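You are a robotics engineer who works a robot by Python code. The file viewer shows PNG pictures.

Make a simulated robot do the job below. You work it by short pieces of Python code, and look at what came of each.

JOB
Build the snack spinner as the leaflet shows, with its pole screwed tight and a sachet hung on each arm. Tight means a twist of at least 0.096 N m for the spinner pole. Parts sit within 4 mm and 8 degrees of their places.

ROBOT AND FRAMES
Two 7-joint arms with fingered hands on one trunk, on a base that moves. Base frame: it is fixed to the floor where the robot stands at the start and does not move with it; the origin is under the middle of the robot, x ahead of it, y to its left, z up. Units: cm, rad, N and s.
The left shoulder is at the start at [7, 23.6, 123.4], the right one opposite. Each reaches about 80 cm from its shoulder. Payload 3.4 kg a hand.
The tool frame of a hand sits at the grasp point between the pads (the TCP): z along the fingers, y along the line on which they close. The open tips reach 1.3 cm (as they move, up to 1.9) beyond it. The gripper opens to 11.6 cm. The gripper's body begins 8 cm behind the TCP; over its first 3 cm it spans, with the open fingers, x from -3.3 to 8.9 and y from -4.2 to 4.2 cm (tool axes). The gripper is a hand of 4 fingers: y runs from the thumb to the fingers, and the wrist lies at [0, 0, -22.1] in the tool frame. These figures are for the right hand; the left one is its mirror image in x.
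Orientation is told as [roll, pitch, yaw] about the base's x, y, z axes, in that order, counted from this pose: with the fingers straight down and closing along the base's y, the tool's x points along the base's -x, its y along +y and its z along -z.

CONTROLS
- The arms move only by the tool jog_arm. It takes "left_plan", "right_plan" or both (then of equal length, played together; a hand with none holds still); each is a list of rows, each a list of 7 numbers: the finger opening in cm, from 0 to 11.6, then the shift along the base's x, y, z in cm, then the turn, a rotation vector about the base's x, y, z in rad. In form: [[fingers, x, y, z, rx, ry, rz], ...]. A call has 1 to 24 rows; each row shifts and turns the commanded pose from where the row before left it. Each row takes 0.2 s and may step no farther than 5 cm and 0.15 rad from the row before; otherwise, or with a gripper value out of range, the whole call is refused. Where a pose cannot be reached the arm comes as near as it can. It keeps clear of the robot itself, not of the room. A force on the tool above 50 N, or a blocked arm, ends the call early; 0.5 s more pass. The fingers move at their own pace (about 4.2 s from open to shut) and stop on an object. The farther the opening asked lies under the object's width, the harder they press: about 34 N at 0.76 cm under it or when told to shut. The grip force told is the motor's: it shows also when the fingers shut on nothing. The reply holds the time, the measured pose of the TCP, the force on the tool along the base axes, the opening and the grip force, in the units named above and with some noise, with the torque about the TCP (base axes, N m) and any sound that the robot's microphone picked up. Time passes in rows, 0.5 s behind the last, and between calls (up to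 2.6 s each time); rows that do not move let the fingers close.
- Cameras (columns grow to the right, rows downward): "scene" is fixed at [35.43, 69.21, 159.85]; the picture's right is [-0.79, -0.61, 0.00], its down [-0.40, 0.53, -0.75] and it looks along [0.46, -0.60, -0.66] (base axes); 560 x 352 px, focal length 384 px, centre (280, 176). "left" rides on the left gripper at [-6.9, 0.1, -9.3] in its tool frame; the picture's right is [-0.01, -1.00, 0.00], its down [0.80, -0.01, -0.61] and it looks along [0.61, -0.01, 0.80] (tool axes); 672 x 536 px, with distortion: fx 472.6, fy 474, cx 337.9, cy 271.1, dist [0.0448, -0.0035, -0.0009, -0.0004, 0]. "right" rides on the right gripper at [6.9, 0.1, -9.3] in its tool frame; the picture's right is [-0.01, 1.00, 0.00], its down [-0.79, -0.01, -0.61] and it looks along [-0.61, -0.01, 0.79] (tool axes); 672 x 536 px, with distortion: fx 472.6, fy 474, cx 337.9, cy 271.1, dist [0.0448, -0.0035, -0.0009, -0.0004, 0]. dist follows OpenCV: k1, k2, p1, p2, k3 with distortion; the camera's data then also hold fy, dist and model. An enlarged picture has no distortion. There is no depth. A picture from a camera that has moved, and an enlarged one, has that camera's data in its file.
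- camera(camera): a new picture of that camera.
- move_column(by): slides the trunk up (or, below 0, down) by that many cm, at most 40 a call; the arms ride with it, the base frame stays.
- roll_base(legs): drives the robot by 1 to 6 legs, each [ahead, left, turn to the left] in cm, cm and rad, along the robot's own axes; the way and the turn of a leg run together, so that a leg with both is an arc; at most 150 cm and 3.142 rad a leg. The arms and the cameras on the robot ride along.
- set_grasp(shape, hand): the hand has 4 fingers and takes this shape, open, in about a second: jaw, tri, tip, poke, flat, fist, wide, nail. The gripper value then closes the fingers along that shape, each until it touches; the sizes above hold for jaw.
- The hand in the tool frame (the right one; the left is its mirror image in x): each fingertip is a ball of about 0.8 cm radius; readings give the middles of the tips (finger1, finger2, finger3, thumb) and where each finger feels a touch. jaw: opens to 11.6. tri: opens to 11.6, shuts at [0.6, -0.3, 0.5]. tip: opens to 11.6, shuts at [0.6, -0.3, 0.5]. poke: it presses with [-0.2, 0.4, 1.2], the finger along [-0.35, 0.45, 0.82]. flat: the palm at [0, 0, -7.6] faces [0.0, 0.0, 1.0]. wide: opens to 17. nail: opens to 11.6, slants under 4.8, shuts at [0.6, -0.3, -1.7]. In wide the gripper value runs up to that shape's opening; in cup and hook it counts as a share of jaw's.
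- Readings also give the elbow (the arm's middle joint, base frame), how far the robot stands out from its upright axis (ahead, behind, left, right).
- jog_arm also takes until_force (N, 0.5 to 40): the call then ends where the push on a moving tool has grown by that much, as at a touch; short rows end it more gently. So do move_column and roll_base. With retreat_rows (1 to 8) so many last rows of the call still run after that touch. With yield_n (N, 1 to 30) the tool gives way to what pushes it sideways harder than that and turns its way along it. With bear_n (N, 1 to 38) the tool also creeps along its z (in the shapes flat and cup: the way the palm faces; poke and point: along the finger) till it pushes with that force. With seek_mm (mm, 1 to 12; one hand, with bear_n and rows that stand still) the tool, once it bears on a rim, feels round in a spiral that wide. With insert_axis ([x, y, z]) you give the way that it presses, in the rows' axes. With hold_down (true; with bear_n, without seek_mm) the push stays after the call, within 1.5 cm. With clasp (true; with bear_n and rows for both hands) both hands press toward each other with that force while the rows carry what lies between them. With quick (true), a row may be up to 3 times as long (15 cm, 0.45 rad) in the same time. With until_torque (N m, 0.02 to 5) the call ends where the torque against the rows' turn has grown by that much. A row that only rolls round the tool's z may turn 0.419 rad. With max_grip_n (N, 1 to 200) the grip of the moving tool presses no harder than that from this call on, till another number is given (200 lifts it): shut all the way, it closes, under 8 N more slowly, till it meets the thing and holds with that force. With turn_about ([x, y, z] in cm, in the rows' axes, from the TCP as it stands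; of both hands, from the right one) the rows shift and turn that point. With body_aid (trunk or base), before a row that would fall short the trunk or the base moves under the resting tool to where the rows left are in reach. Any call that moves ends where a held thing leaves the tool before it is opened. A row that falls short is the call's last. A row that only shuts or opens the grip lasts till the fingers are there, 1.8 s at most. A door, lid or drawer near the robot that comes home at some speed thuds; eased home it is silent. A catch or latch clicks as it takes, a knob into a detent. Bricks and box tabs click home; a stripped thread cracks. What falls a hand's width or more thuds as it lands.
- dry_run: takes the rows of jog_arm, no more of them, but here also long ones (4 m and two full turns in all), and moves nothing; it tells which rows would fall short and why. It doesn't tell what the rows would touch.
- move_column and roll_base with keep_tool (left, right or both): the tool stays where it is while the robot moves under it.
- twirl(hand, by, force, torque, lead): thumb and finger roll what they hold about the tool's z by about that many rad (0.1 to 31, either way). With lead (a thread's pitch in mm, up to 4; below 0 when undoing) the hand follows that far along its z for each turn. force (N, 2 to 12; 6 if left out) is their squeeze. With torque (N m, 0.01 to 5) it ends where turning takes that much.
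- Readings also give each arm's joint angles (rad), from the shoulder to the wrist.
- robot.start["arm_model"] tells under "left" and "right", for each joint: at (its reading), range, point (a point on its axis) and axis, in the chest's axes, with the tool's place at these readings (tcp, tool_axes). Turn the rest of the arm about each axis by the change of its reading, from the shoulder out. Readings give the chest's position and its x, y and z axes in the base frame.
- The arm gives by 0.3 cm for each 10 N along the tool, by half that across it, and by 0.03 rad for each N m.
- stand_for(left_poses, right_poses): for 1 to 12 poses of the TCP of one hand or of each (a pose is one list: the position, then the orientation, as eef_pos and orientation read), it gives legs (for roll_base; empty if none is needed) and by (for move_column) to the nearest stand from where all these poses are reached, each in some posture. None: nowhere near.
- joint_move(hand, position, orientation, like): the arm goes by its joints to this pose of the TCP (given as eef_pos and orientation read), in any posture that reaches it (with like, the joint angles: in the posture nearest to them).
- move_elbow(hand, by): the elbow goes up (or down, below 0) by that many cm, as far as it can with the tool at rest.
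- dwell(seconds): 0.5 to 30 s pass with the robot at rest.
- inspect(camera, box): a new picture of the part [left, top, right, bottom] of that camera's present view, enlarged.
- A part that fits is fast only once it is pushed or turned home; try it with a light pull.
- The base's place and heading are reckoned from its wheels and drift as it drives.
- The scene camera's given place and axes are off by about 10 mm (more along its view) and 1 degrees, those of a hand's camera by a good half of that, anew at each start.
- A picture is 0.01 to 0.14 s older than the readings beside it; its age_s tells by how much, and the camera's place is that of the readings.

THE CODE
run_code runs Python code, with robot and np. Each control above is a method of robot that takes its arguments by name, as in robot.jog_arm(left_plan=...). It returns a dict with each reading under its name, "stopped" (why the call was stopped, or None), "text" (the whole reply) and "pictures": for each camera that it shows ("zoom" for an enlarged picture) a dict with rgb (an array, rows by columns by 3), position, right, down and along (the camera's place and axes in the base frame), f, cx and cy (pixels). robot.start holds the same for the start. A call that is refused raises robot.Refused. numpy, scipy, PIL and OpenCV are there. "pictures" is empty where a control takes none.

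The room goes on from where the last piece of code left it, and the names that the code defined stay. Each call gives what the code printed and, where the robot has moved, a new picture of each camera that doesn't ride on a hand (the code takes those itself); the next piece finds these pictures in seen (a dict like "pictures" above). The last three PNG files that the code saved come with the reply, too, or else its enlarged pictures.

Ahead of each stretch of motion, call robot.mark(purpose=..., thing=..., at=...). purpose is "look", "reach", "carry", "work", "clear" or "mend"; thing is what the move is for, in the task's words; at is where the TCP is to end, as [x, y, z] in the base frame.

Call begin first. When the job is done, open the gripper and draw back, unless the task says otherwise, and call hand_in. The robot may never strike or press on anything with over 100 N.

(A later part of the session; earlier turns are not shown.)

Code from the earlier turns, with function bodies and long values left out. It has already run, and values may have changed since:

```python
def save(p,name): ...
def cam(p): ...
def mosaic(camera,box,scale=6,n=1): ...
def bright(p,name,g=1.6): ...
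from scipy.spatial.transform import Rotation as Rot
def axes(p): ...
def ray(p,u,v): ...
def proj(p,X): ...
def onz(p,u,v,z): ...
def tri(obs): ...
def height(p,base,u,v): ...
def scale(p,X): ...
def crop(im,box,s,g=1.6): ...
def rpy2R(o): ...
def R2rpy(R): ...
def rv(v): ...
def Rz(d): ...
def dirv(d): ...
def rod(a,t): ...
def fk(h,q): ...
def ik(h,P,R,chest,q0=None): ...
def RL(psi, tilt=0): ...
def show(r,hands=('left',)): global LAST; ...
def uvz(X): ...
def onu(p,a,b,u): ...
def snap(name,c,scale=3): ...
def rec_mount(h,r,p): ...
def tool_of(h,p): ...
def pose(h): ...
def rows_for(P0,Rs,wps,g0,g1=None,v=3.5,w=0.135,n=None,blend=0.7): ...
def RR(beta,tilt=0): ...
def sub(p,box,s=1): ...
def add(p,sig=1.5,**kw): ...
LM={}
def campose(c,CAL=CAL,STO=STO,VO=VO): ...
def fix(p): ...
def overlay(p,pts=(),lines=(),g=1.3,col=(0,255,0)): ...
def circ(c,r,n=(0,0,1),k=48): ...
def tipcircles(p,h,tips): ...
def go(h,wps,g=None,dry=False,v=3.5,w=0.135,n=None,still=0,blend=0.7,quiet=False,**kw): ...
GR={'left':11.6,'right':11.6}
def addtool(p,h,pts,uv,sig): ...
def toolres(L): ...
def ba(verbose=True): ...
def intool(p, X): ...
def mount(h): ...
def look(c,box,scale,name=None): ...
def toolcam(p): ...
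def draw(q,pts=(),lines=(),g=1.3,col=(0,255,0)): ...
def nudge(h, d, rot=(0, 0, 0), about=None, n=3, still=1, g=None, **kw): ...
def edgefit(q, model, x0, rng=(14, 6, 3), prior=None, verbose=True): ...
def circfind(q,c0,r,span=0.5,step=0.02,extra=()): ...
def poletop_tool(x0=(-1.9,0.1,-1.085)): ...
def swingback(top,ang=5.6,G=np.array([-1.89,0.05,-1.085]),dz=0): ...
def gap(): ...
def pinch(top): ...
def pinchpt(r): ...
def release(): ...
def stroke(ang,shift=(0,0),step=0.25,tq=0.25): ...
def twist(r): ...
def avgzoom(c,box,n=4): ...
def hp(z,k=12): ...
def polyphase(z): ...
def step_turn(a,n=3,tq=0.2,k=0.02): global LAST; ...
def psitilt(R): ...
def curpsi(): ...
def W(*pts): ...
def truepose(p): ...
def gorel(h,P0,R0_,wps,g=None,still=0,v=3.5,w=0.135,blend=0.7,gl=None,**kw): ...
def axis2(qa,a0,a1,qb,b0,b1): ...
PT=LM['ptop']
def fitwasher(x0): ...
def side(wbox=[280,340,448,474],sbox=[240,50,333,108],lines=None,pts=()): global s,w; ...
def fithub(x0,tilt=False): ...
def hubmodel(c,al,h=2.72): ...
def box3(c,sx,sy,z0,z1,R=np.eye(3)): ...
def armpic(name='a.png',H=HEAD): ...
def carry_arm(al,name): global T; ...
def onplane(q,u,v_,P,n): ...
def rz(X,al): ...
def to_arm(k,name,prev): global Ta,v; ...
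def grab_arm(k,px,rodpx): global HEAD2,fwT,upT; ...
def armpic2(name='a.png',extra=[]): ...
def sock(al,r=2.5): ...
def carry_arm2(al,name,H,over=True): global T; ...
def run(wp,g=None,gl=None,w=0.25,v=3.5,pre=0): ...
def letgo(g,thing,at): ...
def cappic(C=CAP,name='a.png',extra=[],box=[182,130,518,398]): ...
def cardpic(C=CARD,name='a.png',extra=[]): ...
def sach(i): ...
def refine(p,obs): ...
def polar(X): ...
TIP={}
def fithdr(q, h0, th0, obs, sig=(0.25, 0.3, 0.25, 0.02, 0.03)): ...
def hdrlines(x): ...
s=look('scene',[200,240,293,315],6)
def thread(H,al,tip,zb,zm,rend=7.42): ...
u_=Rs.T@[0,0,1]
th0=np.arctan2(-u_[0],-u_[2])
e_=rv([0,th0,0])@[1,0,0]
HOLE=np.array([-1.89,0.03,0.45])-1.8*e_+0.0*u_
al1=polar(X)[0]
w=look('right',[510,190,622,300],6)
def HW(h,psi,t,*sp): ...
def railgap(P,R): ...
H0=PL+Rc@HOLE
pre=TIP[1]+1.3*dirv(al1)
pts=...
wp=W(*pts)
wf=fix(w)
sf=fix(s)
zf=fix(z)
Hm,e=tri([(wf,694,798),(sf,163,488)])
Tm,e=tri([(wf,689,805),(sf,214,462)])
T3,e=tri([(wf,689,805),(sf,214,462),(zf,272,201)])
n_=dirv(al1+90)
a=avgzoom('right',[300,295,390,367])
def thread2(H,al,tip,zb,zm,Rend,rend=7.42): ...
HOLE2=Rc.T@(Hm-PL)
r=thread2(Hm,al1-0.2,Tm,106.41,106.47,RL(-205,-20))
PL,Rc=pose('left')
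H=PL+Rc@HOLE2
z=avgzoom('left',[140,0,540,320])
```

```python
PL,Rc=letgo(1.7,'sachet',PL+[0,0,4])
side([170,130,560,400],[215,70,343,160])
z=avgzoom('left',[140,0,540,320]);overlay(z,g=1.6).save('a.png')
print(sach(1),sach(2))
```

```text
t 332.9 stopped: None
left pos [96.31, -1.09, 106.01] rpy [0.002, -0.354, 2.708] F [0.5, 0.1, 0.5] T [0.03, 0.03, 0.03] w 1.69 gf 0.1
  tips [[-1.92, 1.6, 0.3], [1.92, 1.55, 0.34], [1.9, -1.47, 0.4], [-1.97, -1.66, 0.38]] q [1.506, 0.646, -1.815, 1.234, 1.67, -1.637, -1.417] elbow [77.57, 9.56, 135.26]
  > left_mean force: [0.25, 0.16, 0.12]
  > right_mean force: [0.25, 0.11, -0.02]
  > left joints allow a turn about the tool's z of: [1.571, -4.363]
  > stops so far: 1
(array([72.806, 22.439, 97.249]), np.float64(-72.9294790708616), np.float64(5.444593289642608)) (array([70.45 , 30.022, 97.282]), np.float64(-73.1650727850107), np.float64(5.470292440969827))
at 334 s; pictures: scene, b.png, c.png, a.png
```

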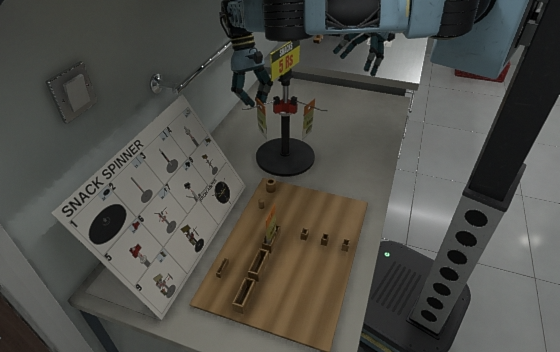

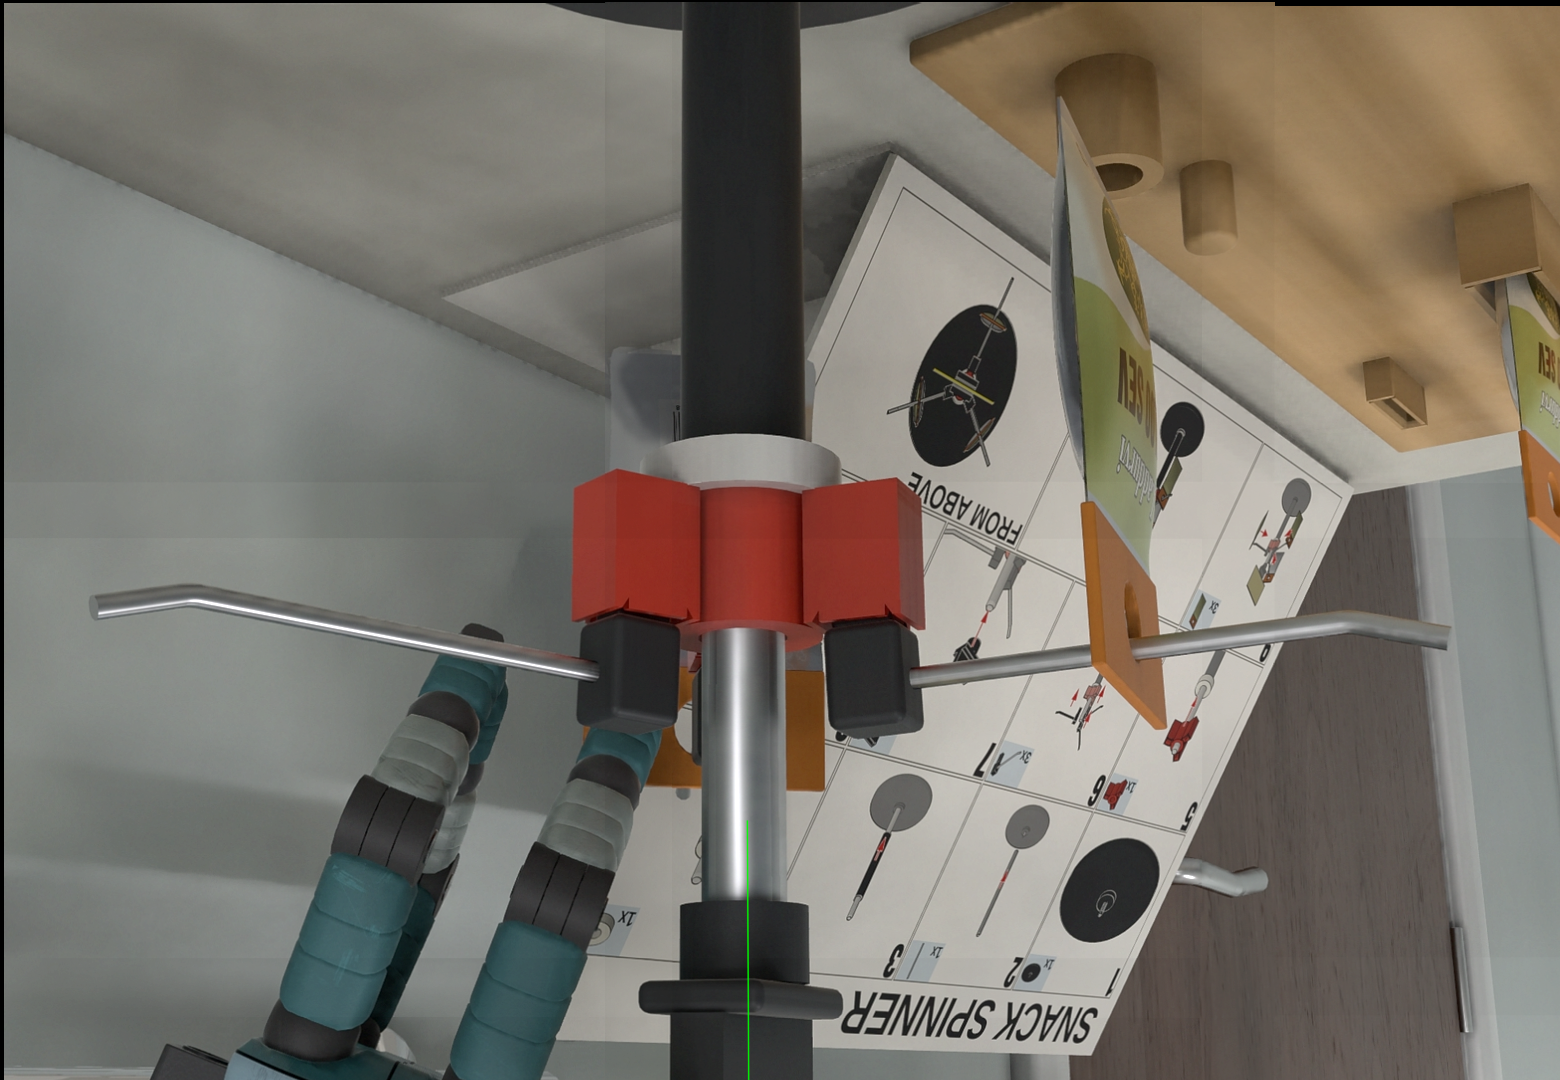

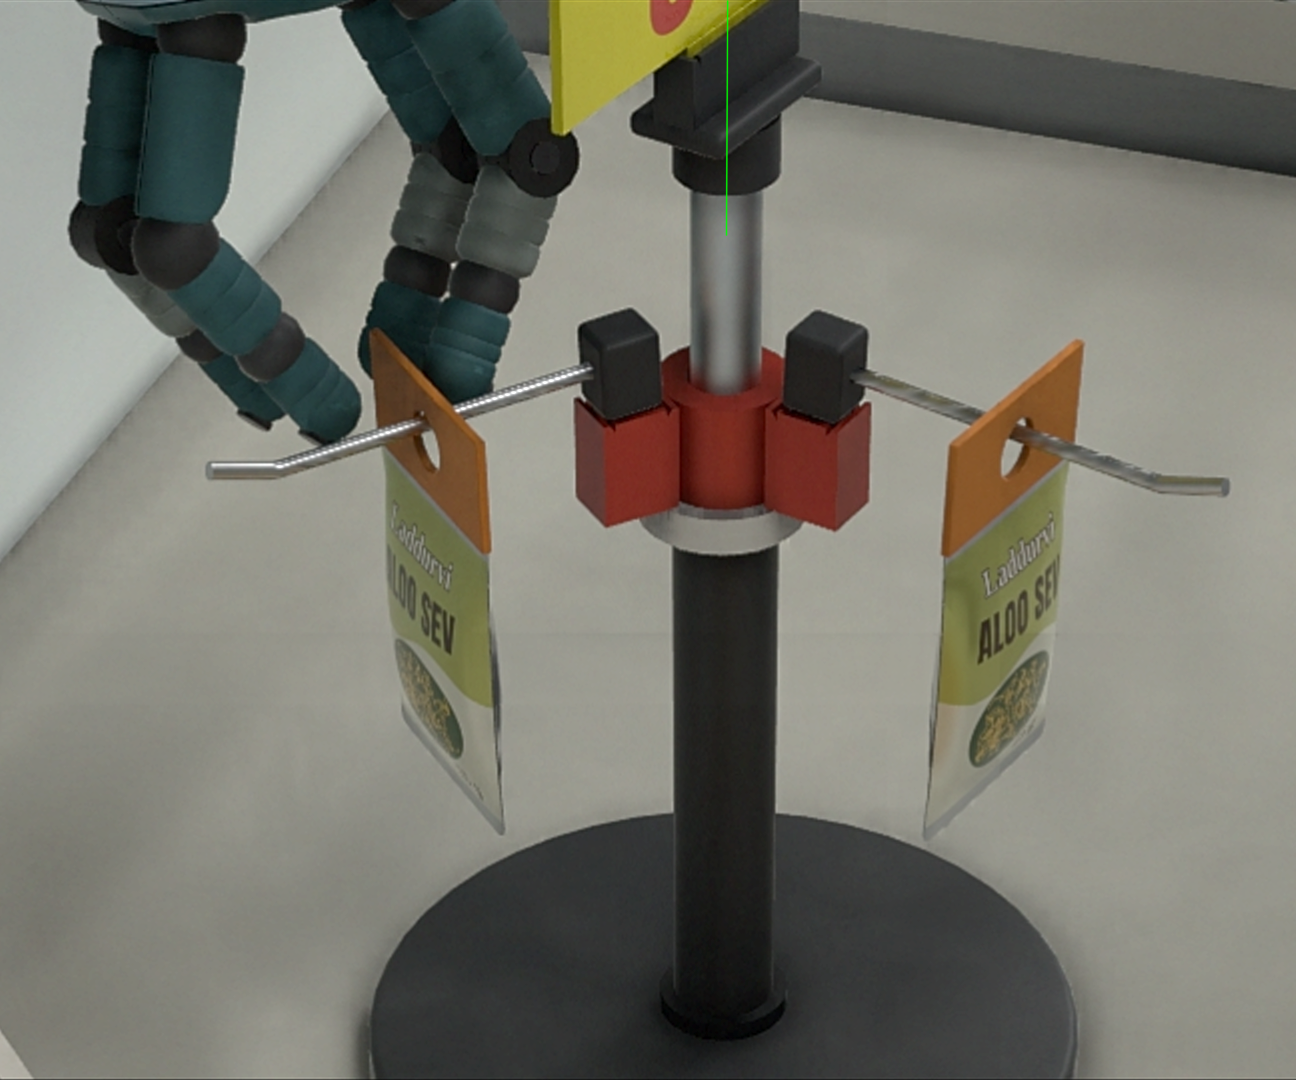

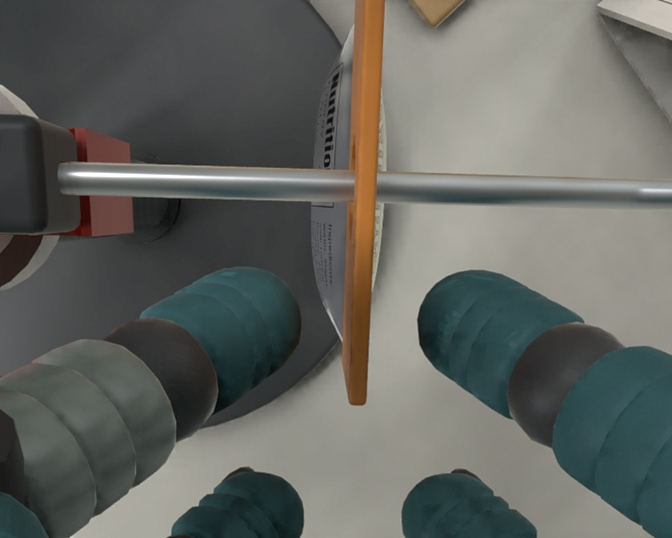

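```python
PL,Rc=pose('left');C,a_,wd=sach(1);Hs=C-[0,0,1.37]
G=HW(Hs,-253,-20)[0];print(G)
pts=[(PL+[0,0,3.6],-205,-20,1.8),([95.3,5.5,110.6],-207,-17),([87,12.5,108.5],-226,-18),(G+[0.8,-0.2,6],-252,-20),(G+[0,0,3.2],-253,-20,2)]
wp=W(*pts);print([round(railgap(p[0],p[1]),1) for p in wp])
robot.mark(purpose='reach',thing='sachet',at=[float(x) for x in G])
r=run(wp,g=1.7)
if r:
    PL,Rc=pose('left')
    z=avgzoom('left',[140,0,540,320]);q=toolcam(z);h=intool(z,Hs);print(h,Rc.T@(Hs-PL))
    draw(q,pts=[h],lines=hdrlines(np.r_[h,th0,0]),g=1.6).save('a.png')
    side([500,170,640,330],[240,185,310,245],pts=[Hs],lines=[[LM['s1a'],LM['s1b']]])
```

```text
[73.925 18.881 95.655]
[np.float64(4.0), np.float64(3.2), np.float64(9.2), np.float64(21.3), np.float64(22.2)]
15 every row is in reach
left fingertips at the last pose, as now bent (base frame): [[71.7, 20.0, 99.1], [72.8, 16.6, 97.8], [75.8, 17.6, 97.7], [74.8, 21.0, 99.1]]
t 337.6 stopped: None
left pos [73.67, 18.65, 98.71] rpy [0.002, -0.343, 1.863] F [0.4, 0.2, -0.8] T [0.0, 0.04, 0.02] w 1.72 gf 0.0
  tips [[-1.92, 1.6, 0.3], [1.92, 1.54, 0.41], [1.91, -1.57, 0.45], [-1.97, -1.66, 0.38]] q [1.431, 1.688, -2.093, 2.149, 0.955, -1.295, -2.183] elbow [53.11, 22.96, 136.28]
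  > left joints allow a turn about the tool's z of: [0.698, -5.236]
  > stops so far: 1
[73.807 18.691 98.726] [73.925 18.881 98.855]
[-2.691 -0.126  3.987] [-2.691 -0.126  3.987]
at 338 s; pictures: scene, a.png, b.png, c.png
```

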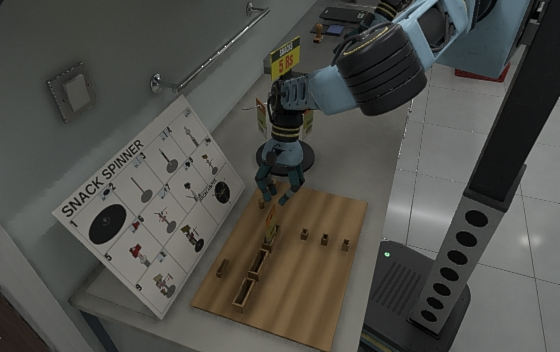

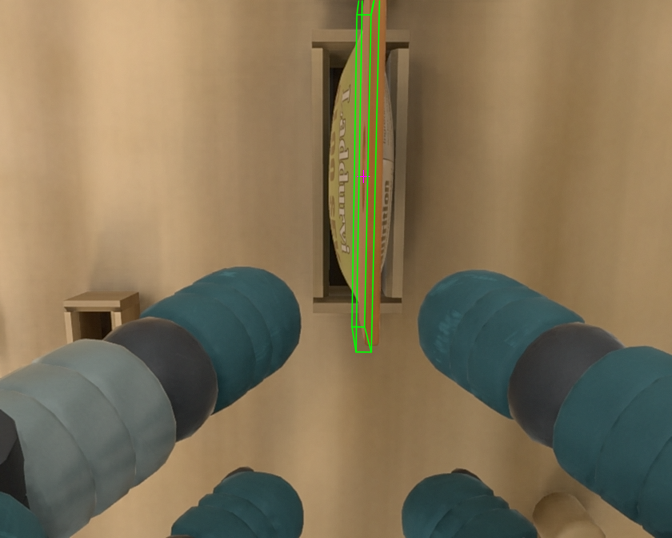

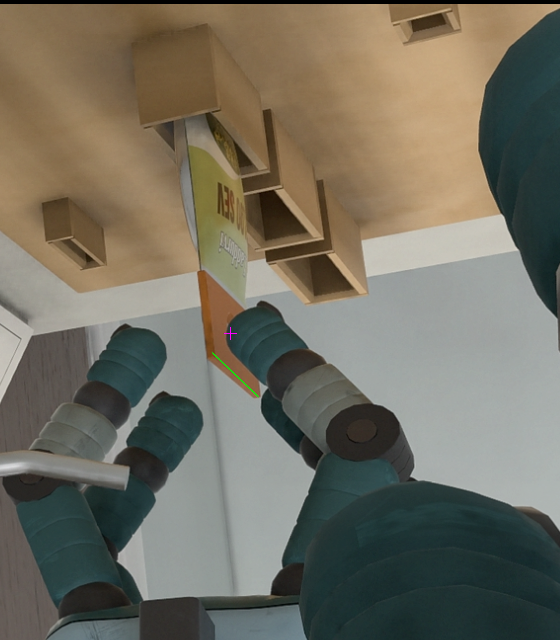

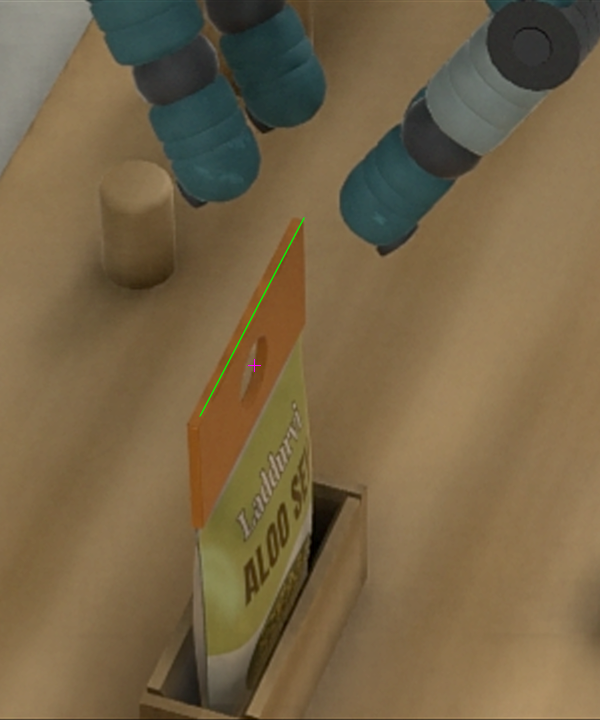

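```python
PL,Rc=pose('left');h=np.array([-2.79,-0.25,4.0]);d=Rc@(h-HOLE);print(d)
rows=[[1.7,d[0],d[1],d[2]*0.4,0,0,0],[1.7,0,0,d[2]*0.4,0,0,0],[1.7,0,0,d[2]*0.2,0,0,0],[1.7,0,0,0,0,0,0],[0,0,0,0,0,0,0],[0,0,0,0,0,0,0]]
r=robot.jog_arm(left_plan=[[float(x) for x in a] for a in rows],max_grip_n=14);GR['left']=0;show(r)
PL,Rc=pose('left');print(PL,PL+Rc@HOLE,Rc.T@(Hs-PL))
z=avgzoom('left',[230,0,480,300]);q=toolcam(z);draw(q,pts=[HOLE],lines=hdrlines(np.r_[HOLE,th0,0]),g=1.6).save('a.png')
side([170,130,560,400],[215,70,343,240],pts=[TIP[2],PL+Rc@HOLE])
```

```text
[ 0.196  0.313 -3.03 ]
t 340.2 stopped: None
left pos [73.92, 19.17, 95.68] rpy [0.002, -0.343, 1.863] F [-0.9, -0.3, -0.3] T [0.0, -0.02, -0.03] w 0.0 gf 14.1
  tips [[-1.92, 0.58, 0.4], [1.85, 0.52, 0.45], [1.88, -0.47, 0.44], [-1.92, -0.69, 0.36]] q [1.379, 1.604, -2.131, 2.061, 0.934, -1.201, -2.135] elbow [54.87, 22.86, 136.18]
  > left_mean force: [-0.14, 0.08, -0.07]
  > left_touch: [[-1.92, 0.06, 0.37], -, -, [-1.86, -0.15, 0.39]]
  > right_mean force: [0.09, -0.13, -0.09]
  > left joints allow a turn about the tool's z of: [0.873, -5.061]
  > stops so far: 1
[74.088 19.129 95.686] [72.975 22.69  95.889] [-3.397  0.264  1.012]
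at 340 s; pictures: scene, a.png, b.png
```

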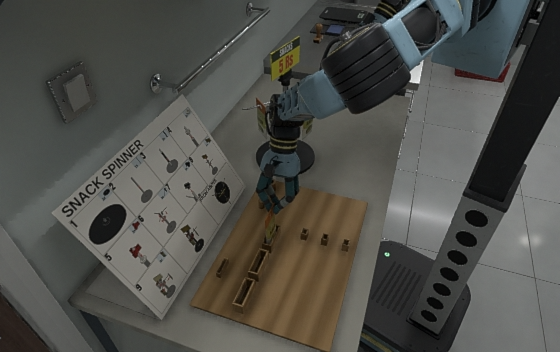

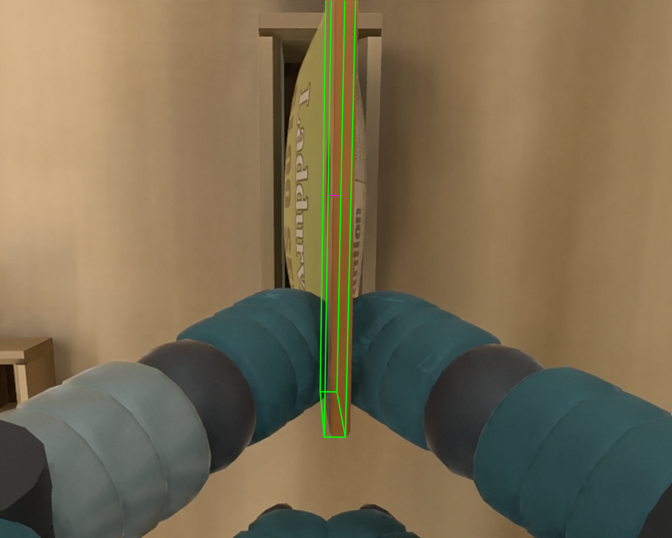

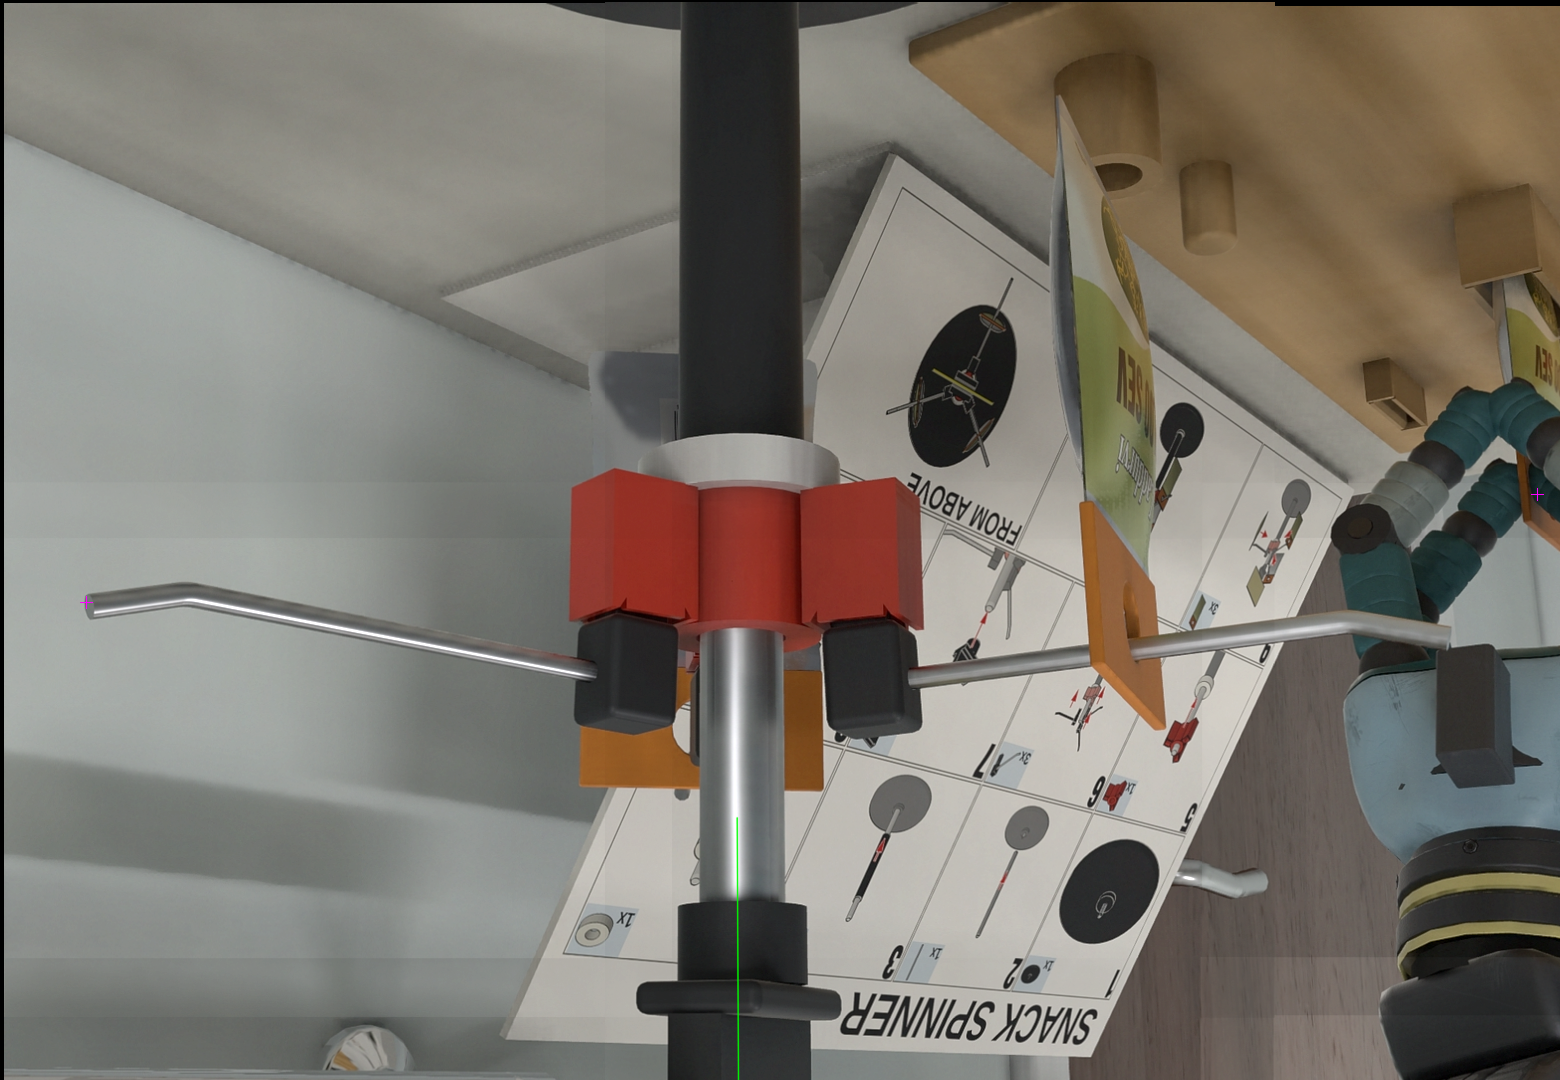

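```python
from scipy.spatial import cKDTree
wf=refine(w,[(LM['lA'],(886,413.5)),(LM['lC'],(987,466)),(LM['lB'],(1011.5,278)),(PT,(740.5,983))])
al2=-55.4
for px in [(89,606),(186,592),(400,634),(594,671)]: print(rz(onplane(wf,*px,PT,dirv(al2+90)),al2))
o,d=ray(wf,89,606);ts=np.linspace(15,45,3001);X=o+ts[:,None]*d;rr=np.hypot(*(X-PT)[:,:2].T)
print([polar(X[i]) for i in np.where(np.diff(np.sign(rr-12.55)))[0]],rr.min())
def grid(lo,hi,st=0.8): return np.array(np.meshgrid(*[np.linspace(a,b,max(2,int((b-a)/st)+1)) for a,b in zip(lo,hi)])).reshape(3,-1).T
HAND=np.r_[grid([-4.5,-4.5,-24],[4.5,4.5,-7.5]),grid([-9.2,-2.4,-12.5],[-3,2.4,-7.5]),grid([-3,-5.5,-7.5],[3,5.5,-2.5]),grid([-2.8,-3.5,-2.5],[2.8,3.5,1.3])]
SACH=np.array([HOLE+a*e_+b*u_+[0,c,0] for a,b,c in grid([-2.75,-9,-.6],[2.75,1.4,.6])])
P0=np.r_[PT[:2],0]
OB={'card':grid([-6.5,-.2,112],[6.5,.2,121.2],.4)@Rz(94).T+P0,'pole':grid([-1,-1,88],[1,1,112])+P0}
for k,a in enumerate([-175,65,al2]):
    OB['arm%d'%k]=grid([0,-.2,106.2],[12.6,.2,107.1],.3)@Rz(a).T+P0
    if k<2: OB['s%d'%k]=grid([7,-2.75,97],[8,2.75,107.5],.5)@Rz(a).T+P0
PR,RRt=pose('right');OB['right']=np.r_[grid([-3.3,-7.8,-12],[3.3,7.8,1.3]),grid([-4.5,-4.5,-26],[9.2,4.5,-7.5])]@RRt.T+PR
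TR={k:cKDTree(v) for k,v in OB.items()}
def clear(wp,body):
    P,R=pose('left');rows=rows_for(P,R,wp,0,w=0.25,n=80);out={k:99 for k in TR};out['rail']=99;wz=0;dm=[]
    for x in rows:
        P=P+x[1:4];R=rv(x[4:])@R;X=body@R.T+P
        for k in TR: out[k]=min(out[k],round(float(TR[k].query(X)[0].min()),1))
        out['rail']=min(out['rail'],round(float(railgap(P,R)),1));wr=P-22.1*R[:,2];wz=max(wz,wr[2]);dm.append(np.linalg.norm(wr-[53.6,-4.5,137.4]))
    print(out,wz,min(dm),max(dm))
PL,Rc=pose('left');H0=PL+Rc@HOLE
T2=np.r_[PT[:2],106.75]+12.55*dirv(al2);pre=T2+1.5*dirv(al2)
pts=[HW(H0+[0,0,4.3],-253,-20,1.2),HW([73.5,12,111],-232,-20),HW([75,-3,118],-205,-20),HW([80,-15,118.5],-180,-20),HW([88.5,-21.5,116.5],-160,-20),HW([96.5,-21,110.5],-148,-20,2.5),HW(pre+1.0*dirv(al2)+[0,0,.3],al2-90,-20,1.8),HW(pre,al2-90,-20,1.0)]
wp=W(*pts);clear(wp,np.r_[HAND,SACH])
rows=rows_for(PL,Rc,wp,0,w=.25);print(len(rows),robot.dry_run(left_plan=rows_for(PL,Rc,wp,0,w=.25,n=24))['text'])
```

```text
refine [ 0.016  0.024 -0.059  0.    -0.001 -0.001] [-0.  -0.2  0.3  0.1 -0.5  0.5  0.1 -0.3]
[ 12.55  -0.   106.66]
[ 11.02   0.   106.21]
[  7.21   0.   106.38]
[  3.29  -0.   106.53]
[[-55.5, 12.55, 106.66], [-21.5, 12.55, 104.93]] 12.002285679571699
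{'card': 0.1, 'pole': 5.8, 'arm0': 2.0, 's0': 2.3, 'arm1': 9.0, 's1': 9.7, 'arm2': 0.1, 'right': 4.2, 'rail': 3.6} 138.95367230291572 28.59616693647785 55.13337760217829
28 every row is in reach
left fingertips at the last pose, as now bent (base frame): [[99.4, -17.3, 106.9], [102.3, -15.2, 105.6], [101.8, -14.4, 105.6], [98.7, -16.2, 106.9]]
at 340 s; pictures: scene
```

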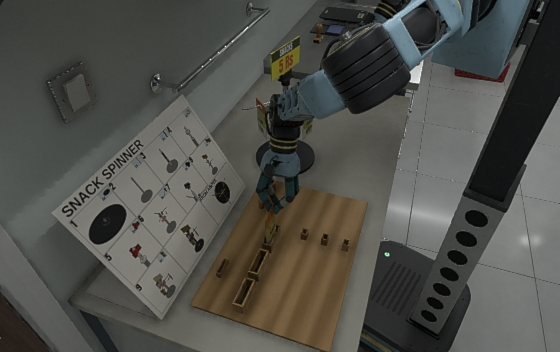

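```python
T2=np.r_[PT[:2],106.66]+12.55*dirv(al2);pre=T2+1.5*dirv(al2)
def mk(mid): return [HW(H0+[0,0,4.3],-253,-20,1.2)]+mid+[HW(pre+1.6*dirv(al2)+[0,0,.5],al2-90,-20,2.5),HW(pre,al2-90,-20,1.2)]
cands=[mk([HW([73,12,111],-232,-20),HW([73.5,-3,118.5],-205,-20),HW([77.5,-15.5,121],-180,-20),HW([87,-23,121],-160,-20),HW([96.5,-23,114],-148,-20)]),
 mk([HW([73,12,111],-232,-20),HW([73.5,-3,119],-205,-20),HW([78,-16,123],-180,-20),HW([88,-23,123],-160,-20),HW([97.5,-22,116],-148,-20)]),
 mk([HW([73,12,111],-238,-20),HW([74,-3,118.5],-222,-20),HW([79,-15,119],-205,-20),HW([87,-21.5,117],-182,-20),HW([96,-23.5,111],-155,-20)]),
 mk([HW([73,12,111],-240,-20),HW([75,-3,119],-228,-20),HW([80.5,-15,119],-210,-20),HW([88.5,-22,116],-185,-20),HW([96.5,-23,110.5],-157,-20)])]
for c in cands:
    wp=W(*c);clear(wp,np.r_[HAND,SACH]);clear(wp[:-1],np.r_[HAND,SACH]);print(len(rows_for(PL,Rc,wp,0,w=.25)),robot.dry_run(left_plan=rows_for(PL,Rc,wp,0,w=.25,n=24))['text'][:200])
```

```text
{'card': 1.2, 'pole': 7.3, 'arm0': 2.9, 's0': 4.9, 'arm1': 8.9, 's1': 9.7, 'arm2': 0.3, 'right': 2.4, 'rail': 3.5} 141.54365052783567 28.057210002065677 55.48342487856515
{'card': 1.2, 'pole': 8.6, 'arm0': 2.9, 's0': 4.9, 'arm1': 10.6, 's1': 11.3, 'arm2': 0.3, 'right': 2.4, 'rail': 3.4} 141.5436505278357 28.05524376845826 55.733908306009404
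29 every row is in reach
left fingertips at the last pose, as now bent (base frame): [[99.4, -17.3, 106.8], [102.3, -15.2, 105.5], [101.7, -14.4, 105.5], [98.7, -16.2, 106.8]]
{'card': 2.8, 'pole': 7.3, 'arm0': 3.6, 's0': 5.6, 'arm1': 8.9, 's1': 9.7, 'arm2': 0.3, 'right': 3.1, 'rail': 3.5} 143.54365052783626 28.045579178352305 55.52980765599174
{'card': 2.7, 'pole': 8.9, 'arm0': 3.6, 's0': 5.6, 'arm1': 10.6, 's1': 11.3, 'arm2': 0.4, 'right': 3.1, 'rail': 3.4} 143.54365052783623 28.042819743833963 55.7339088641078
30 every row is in reach
left fingertips at the last pose, as now bent (base frame): [[99.4, -17.3, 106.8], [102.3, -15.2, 105.5], [101.7, -14.4, 105.5], [98.7, -16.2, 106.8]]
{'card': 1.1, 'pole': 7.2, 'arm0': 2.5, 's0': 3.6, 'arm1': 8.9, 's1': 9.7, 'arm2': 0.1, 'right': 4.0, 'rail': 3.5} 139.45303010618912 26.831293284825616 55.52133679024116
{'card': 1.1, 'pole': 7.2, 'arm0': 2.5, 's0': 3.6, 'arm1': 10.6, 's1': 11.1, 'arm2': 0.1, 'right': 4.0, 'rail': 3.4} 139.45996906809643 26.82597669123805 55.73392063002915
28 every row is in reach
left fingertips at the last pose, as now bent (base frame): [[99.4, -17.3, 106.8], [102.3, -15.2, 105.5], [101.8, -14.4, 105.5], [98.7, -16.2, 106.8]]
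{'card': 0.7, 'pole': 6.8, 'arm0': 2.9, 's0': 3.1, 'arm1': 8.9, 's1': 9.7, 'arm2': 0.1, 'right': 3.8, 'rail': 3.5} 139.54365052783737 26.505908557268146 55.61016679056094
{'card': 0.8, 'pole': 6.8, 'arm0': 2.9, 's0': 3.1, 'arm1': 10.6, 's1': 11.0, 'arm2': 0.1, 'right': 3.9, 'rail': 3.4} 139.5436505278374 26.505198910621974 55.73390876811335
28 every row is in reach
left fingertips at the last pose, as now bent (base frame): [[99.4, -17.3, 106.8], [102.3, -15.2, 105.5], [101.7, -14.4, 105.5], [98.7, -16.3, 106.8]]
at 340 s; pictures: scene
```

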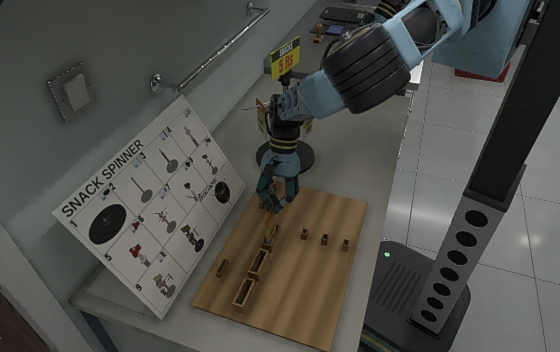

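```python
pts=[HW(H0+[0,0,4.3],-253,-20,1.4),HW([73,13,111],-232,-20),HW([73.5,-3,119.5],-205,-20),HW([78,-16,123.5],-180,-20),HW([88,-23,123.5],-160,-20),HW([97.5,-22,116.5],-148,-20),HW(pre+1.6*dirv(al2)+[0,0,.5],al2-90,-20,3.4),HW(pre,al2-90,-20,1.3)]
wp=W(*pts);clear(wp,np.r_[HAND,SACH]);clear(wp,SACH)
rows=rows_for(PL,Rc,wp,0,w=.25,v=4.75);print(len(rows),max(np.linalg.norm(x[1:4]) for x in rows))
robot.mark(purpose='carry',thing='sachet',at=[float(x) for x in HW(np.r_[PT[:2],105.95]+7.42*dirv(al2),al2-90,-20)[0]])
r=run(wp,g=0,v=4.75)
if r:
    PL,Rc=pose('left');H=PL+Rc@HOLE;print(H,rz(H,al2),rz(T2,al2))
    side([110,170,400,400],[240,55,343,130],pts=[H,T2])
    z=avgzoom('left',[140,0,540,320]);overlay(z,pts=[H,T2],g=1.6).save('a.png')
```

```text
{'card': 2.9, 'pole': 7.3, 'arm0': 4.1, 's0': 5.9, 'arm1': 8.9, 's1': 9.7, 'arm2': 0.4, 'right': 3.3, 'rail': 3.5} 144.04365052783763 28.223583587037485 55.48418548167469
{'card': 7.3, 'pole': 10.4, 'arm0': 4.1, 's0': 5.9, 'arm1': 12.7, 's1': 14.3, 'arm2': 0.9, 'right': 3.3, 'rail': 3.5} 144.04365052783763 28.223583587037485 55.48418548167469
23 4.706883377988884
23 every row is in reach
left fingertips at the last pose, as now bent (base frame): [[99.4, -17.3, 106.8], [102.3, -15.2, 105.5], [101.8, -14.4, 105.5], [98.7, -16.2, 106.8]]
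t 345.2 stopped: None
left pos [100.63, -15.8, 106.67] rpy [-0.001, -0.351, -2.541] F [0.8, 0.0, 0.1] T [-0.01, -0.06, 0.01] w 0.0 gf 14.4
  tips [[-1.92, 0.58, 0.4], [1.85, 0.52, 0.45], [1.88, -0.47, 0.44], [-1.9, -0.56, 0.48]] q [1.492, 0.347, -1.81, 0.916, 1.998, -1.461, -0.459] elbow [80.23, 2.21, 134.67]
  > left_touch: [[-1.84, 0.1, 0.4], -, -, [-1.96, -0.1, 0.37]]
  > left joints allow a turn about the tool's z of: [2.443, -3.665]
  > stops so far: 1
[100.571 -15.741 106.699] [100.751 -15.584 106.436]
[ 97.513 -17.876 106.933] [ 14.07  -0.24 106.93] [ 12.55   0.   106.66]
at 345 s; pictures: scene, b.png, c.png, a.png
```

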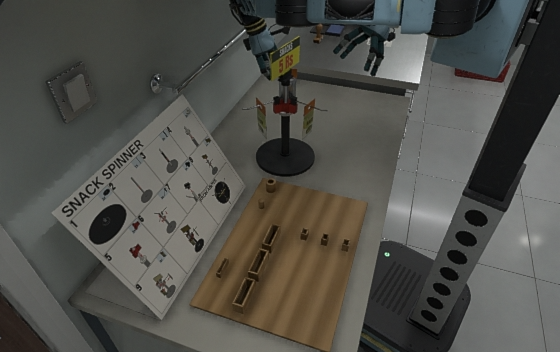

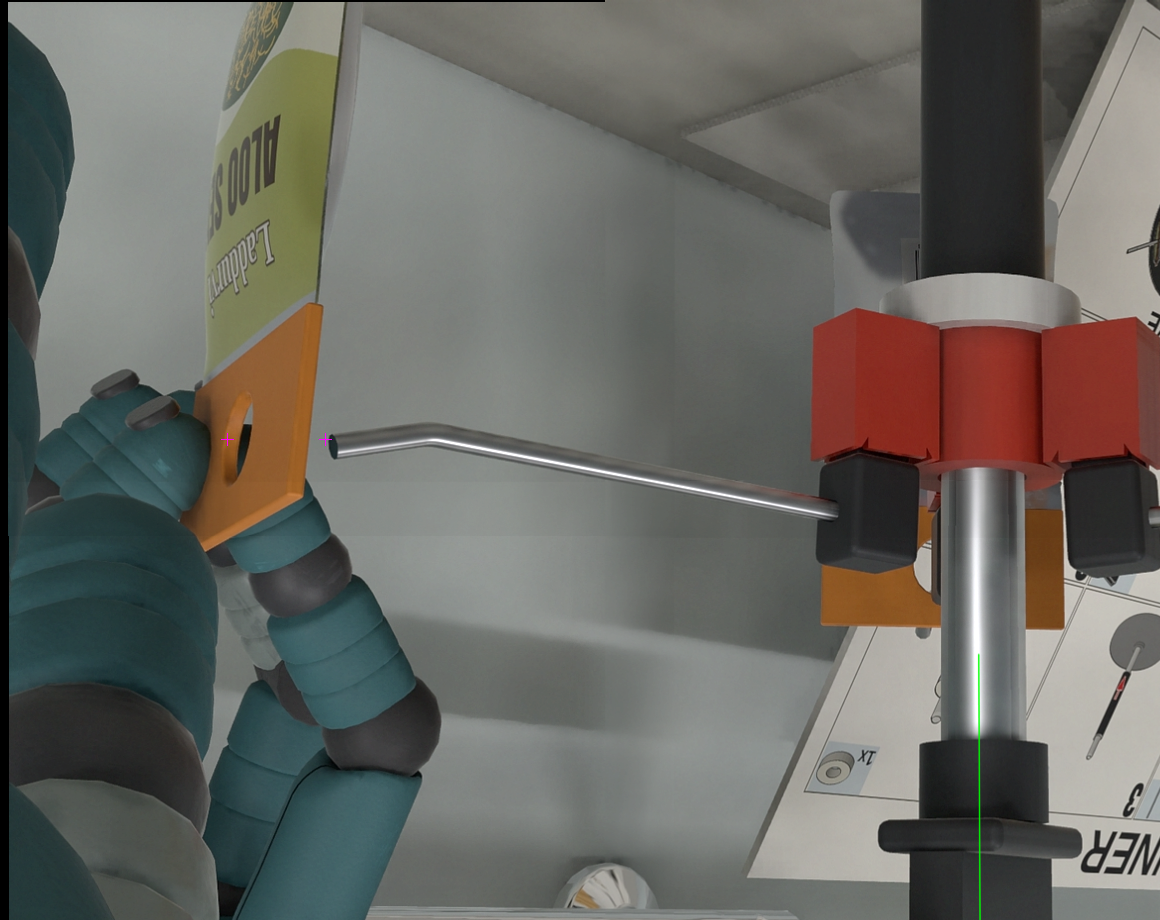

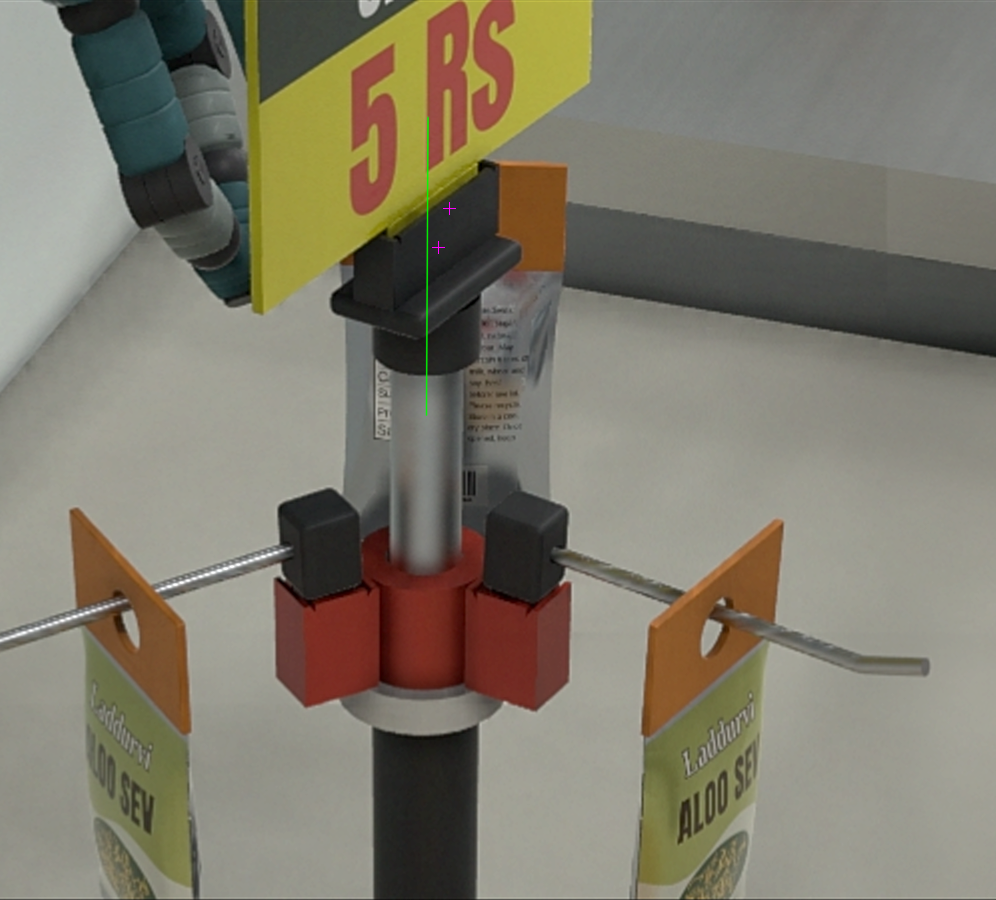

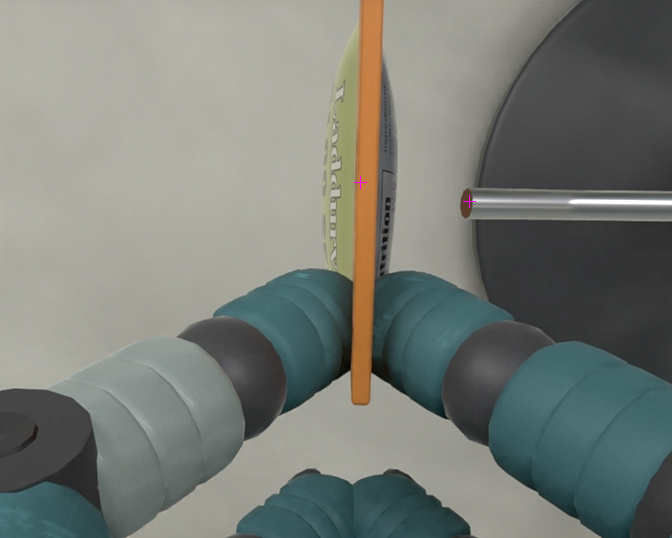

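```python
wf=refine(w,[(T2,(332,446)),(PT,(981.5,823)),(np.r_[PT[:2],106.53]+3.29*dirv(al2),(835,511))]);zf=fix(z);sf=fix(s)
Tm,e=tri([(wf,332,446),(zf,466,203)]);print('tip',rz(Tm,al2),e)
Hm,e=tri([(wf,244,438),(zf,367,183)]);print('hole',rz(Hm,al2),e)
print('plane',rz(onplane(wf,238,437,P0+14.09*dirv(al2),dirv(al2)),al2))
c1,e=tri([(wf,300,497),(sf,567,164)]);print('corner',rz(c1,al2),e)
c2,e=tri([(wf,210,549),(zf,360,404)]);print('corner',rz(c2,al2),e)
for px in [(311,303),(295,497),(204,549)]: print(rz(onplane(wf,*px,P0+14.09*dirv(al2),dirv(al2)),al2))
```

```text
refine [-0.    -0.128 -0.037 -0.002 -0.    -0.   ] [-0.8 -0.2  0.5 -0.1  0.4  0.1]
tip [ 12.56   0.02 106.65] [0.031, 0.031]
hole [ 13.95  -0.23 106.79] [0.021, 0.021]
plane [ 14.09  -0.52 106.86]
corner [ 13.86  -3.11 108.22] [0.017, 0.017]
corner [ 13.83   2.5  108.03] [0.243, 0.243]
[ 14.09  -3.61 105.61]
[ 14.09  -3.71 108.34]
[ 14.09   0.77 108.34]
at 345 s; pictures: none, as the robot has not moved
```

```python
Hm=P0+Rz(al2)@np.array([13.95,-0.28,106.80])
PL,Rc=pose('left');HOLE3=Rc.T@(Hm-PL);print(HOLE3)
r=thread2(Hm,al2,Tm,106.21,106.38,Rc)
PL,Rc=pose('left');H=PL+Rc@HOLE3;print(rz(H,al2))
side([170,130,560,400],[215,70,343,160],pts=[H])
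z=avgzoom('left',[140,0,540,320]);overlay(z,pts=[H],g=1.6).save('a.png')
```

```text
[-3.576 -0.088  1.206]
t 349.2 stopped: None
left pos [97.14, -10.17, 105.62] rpy [-0.003, -0.351, -2.541] F [0.9, -0.1, 0.1] T [0.0, 0.0, 0.01] w 0.0 gf 14.4
  tips [[-1.92, 0.58, 0.4], [1.85, 0.52, 0.45], [1.88, -0.47, 0.44], [-1.9, -0.56, 0.48]] q [1.494, 0.606, -1.812, 1.216, 1.943, -1.415, -0.428] elbow [77.81, 8.44, 135.15]
  > left_touch: [[-1.89, 0.15, 0.43], -, -, [-1.9, -0.18, 0.4]]
  > left joints allow a turn about the tool's z of: [2.618, -3.665]
  > stops so far: 1
[ 97.224 -10.067 105.659]
[  7.37   0.19 105.76]
at 349 s; pictures: scene, b.png, c.png, a.png
```

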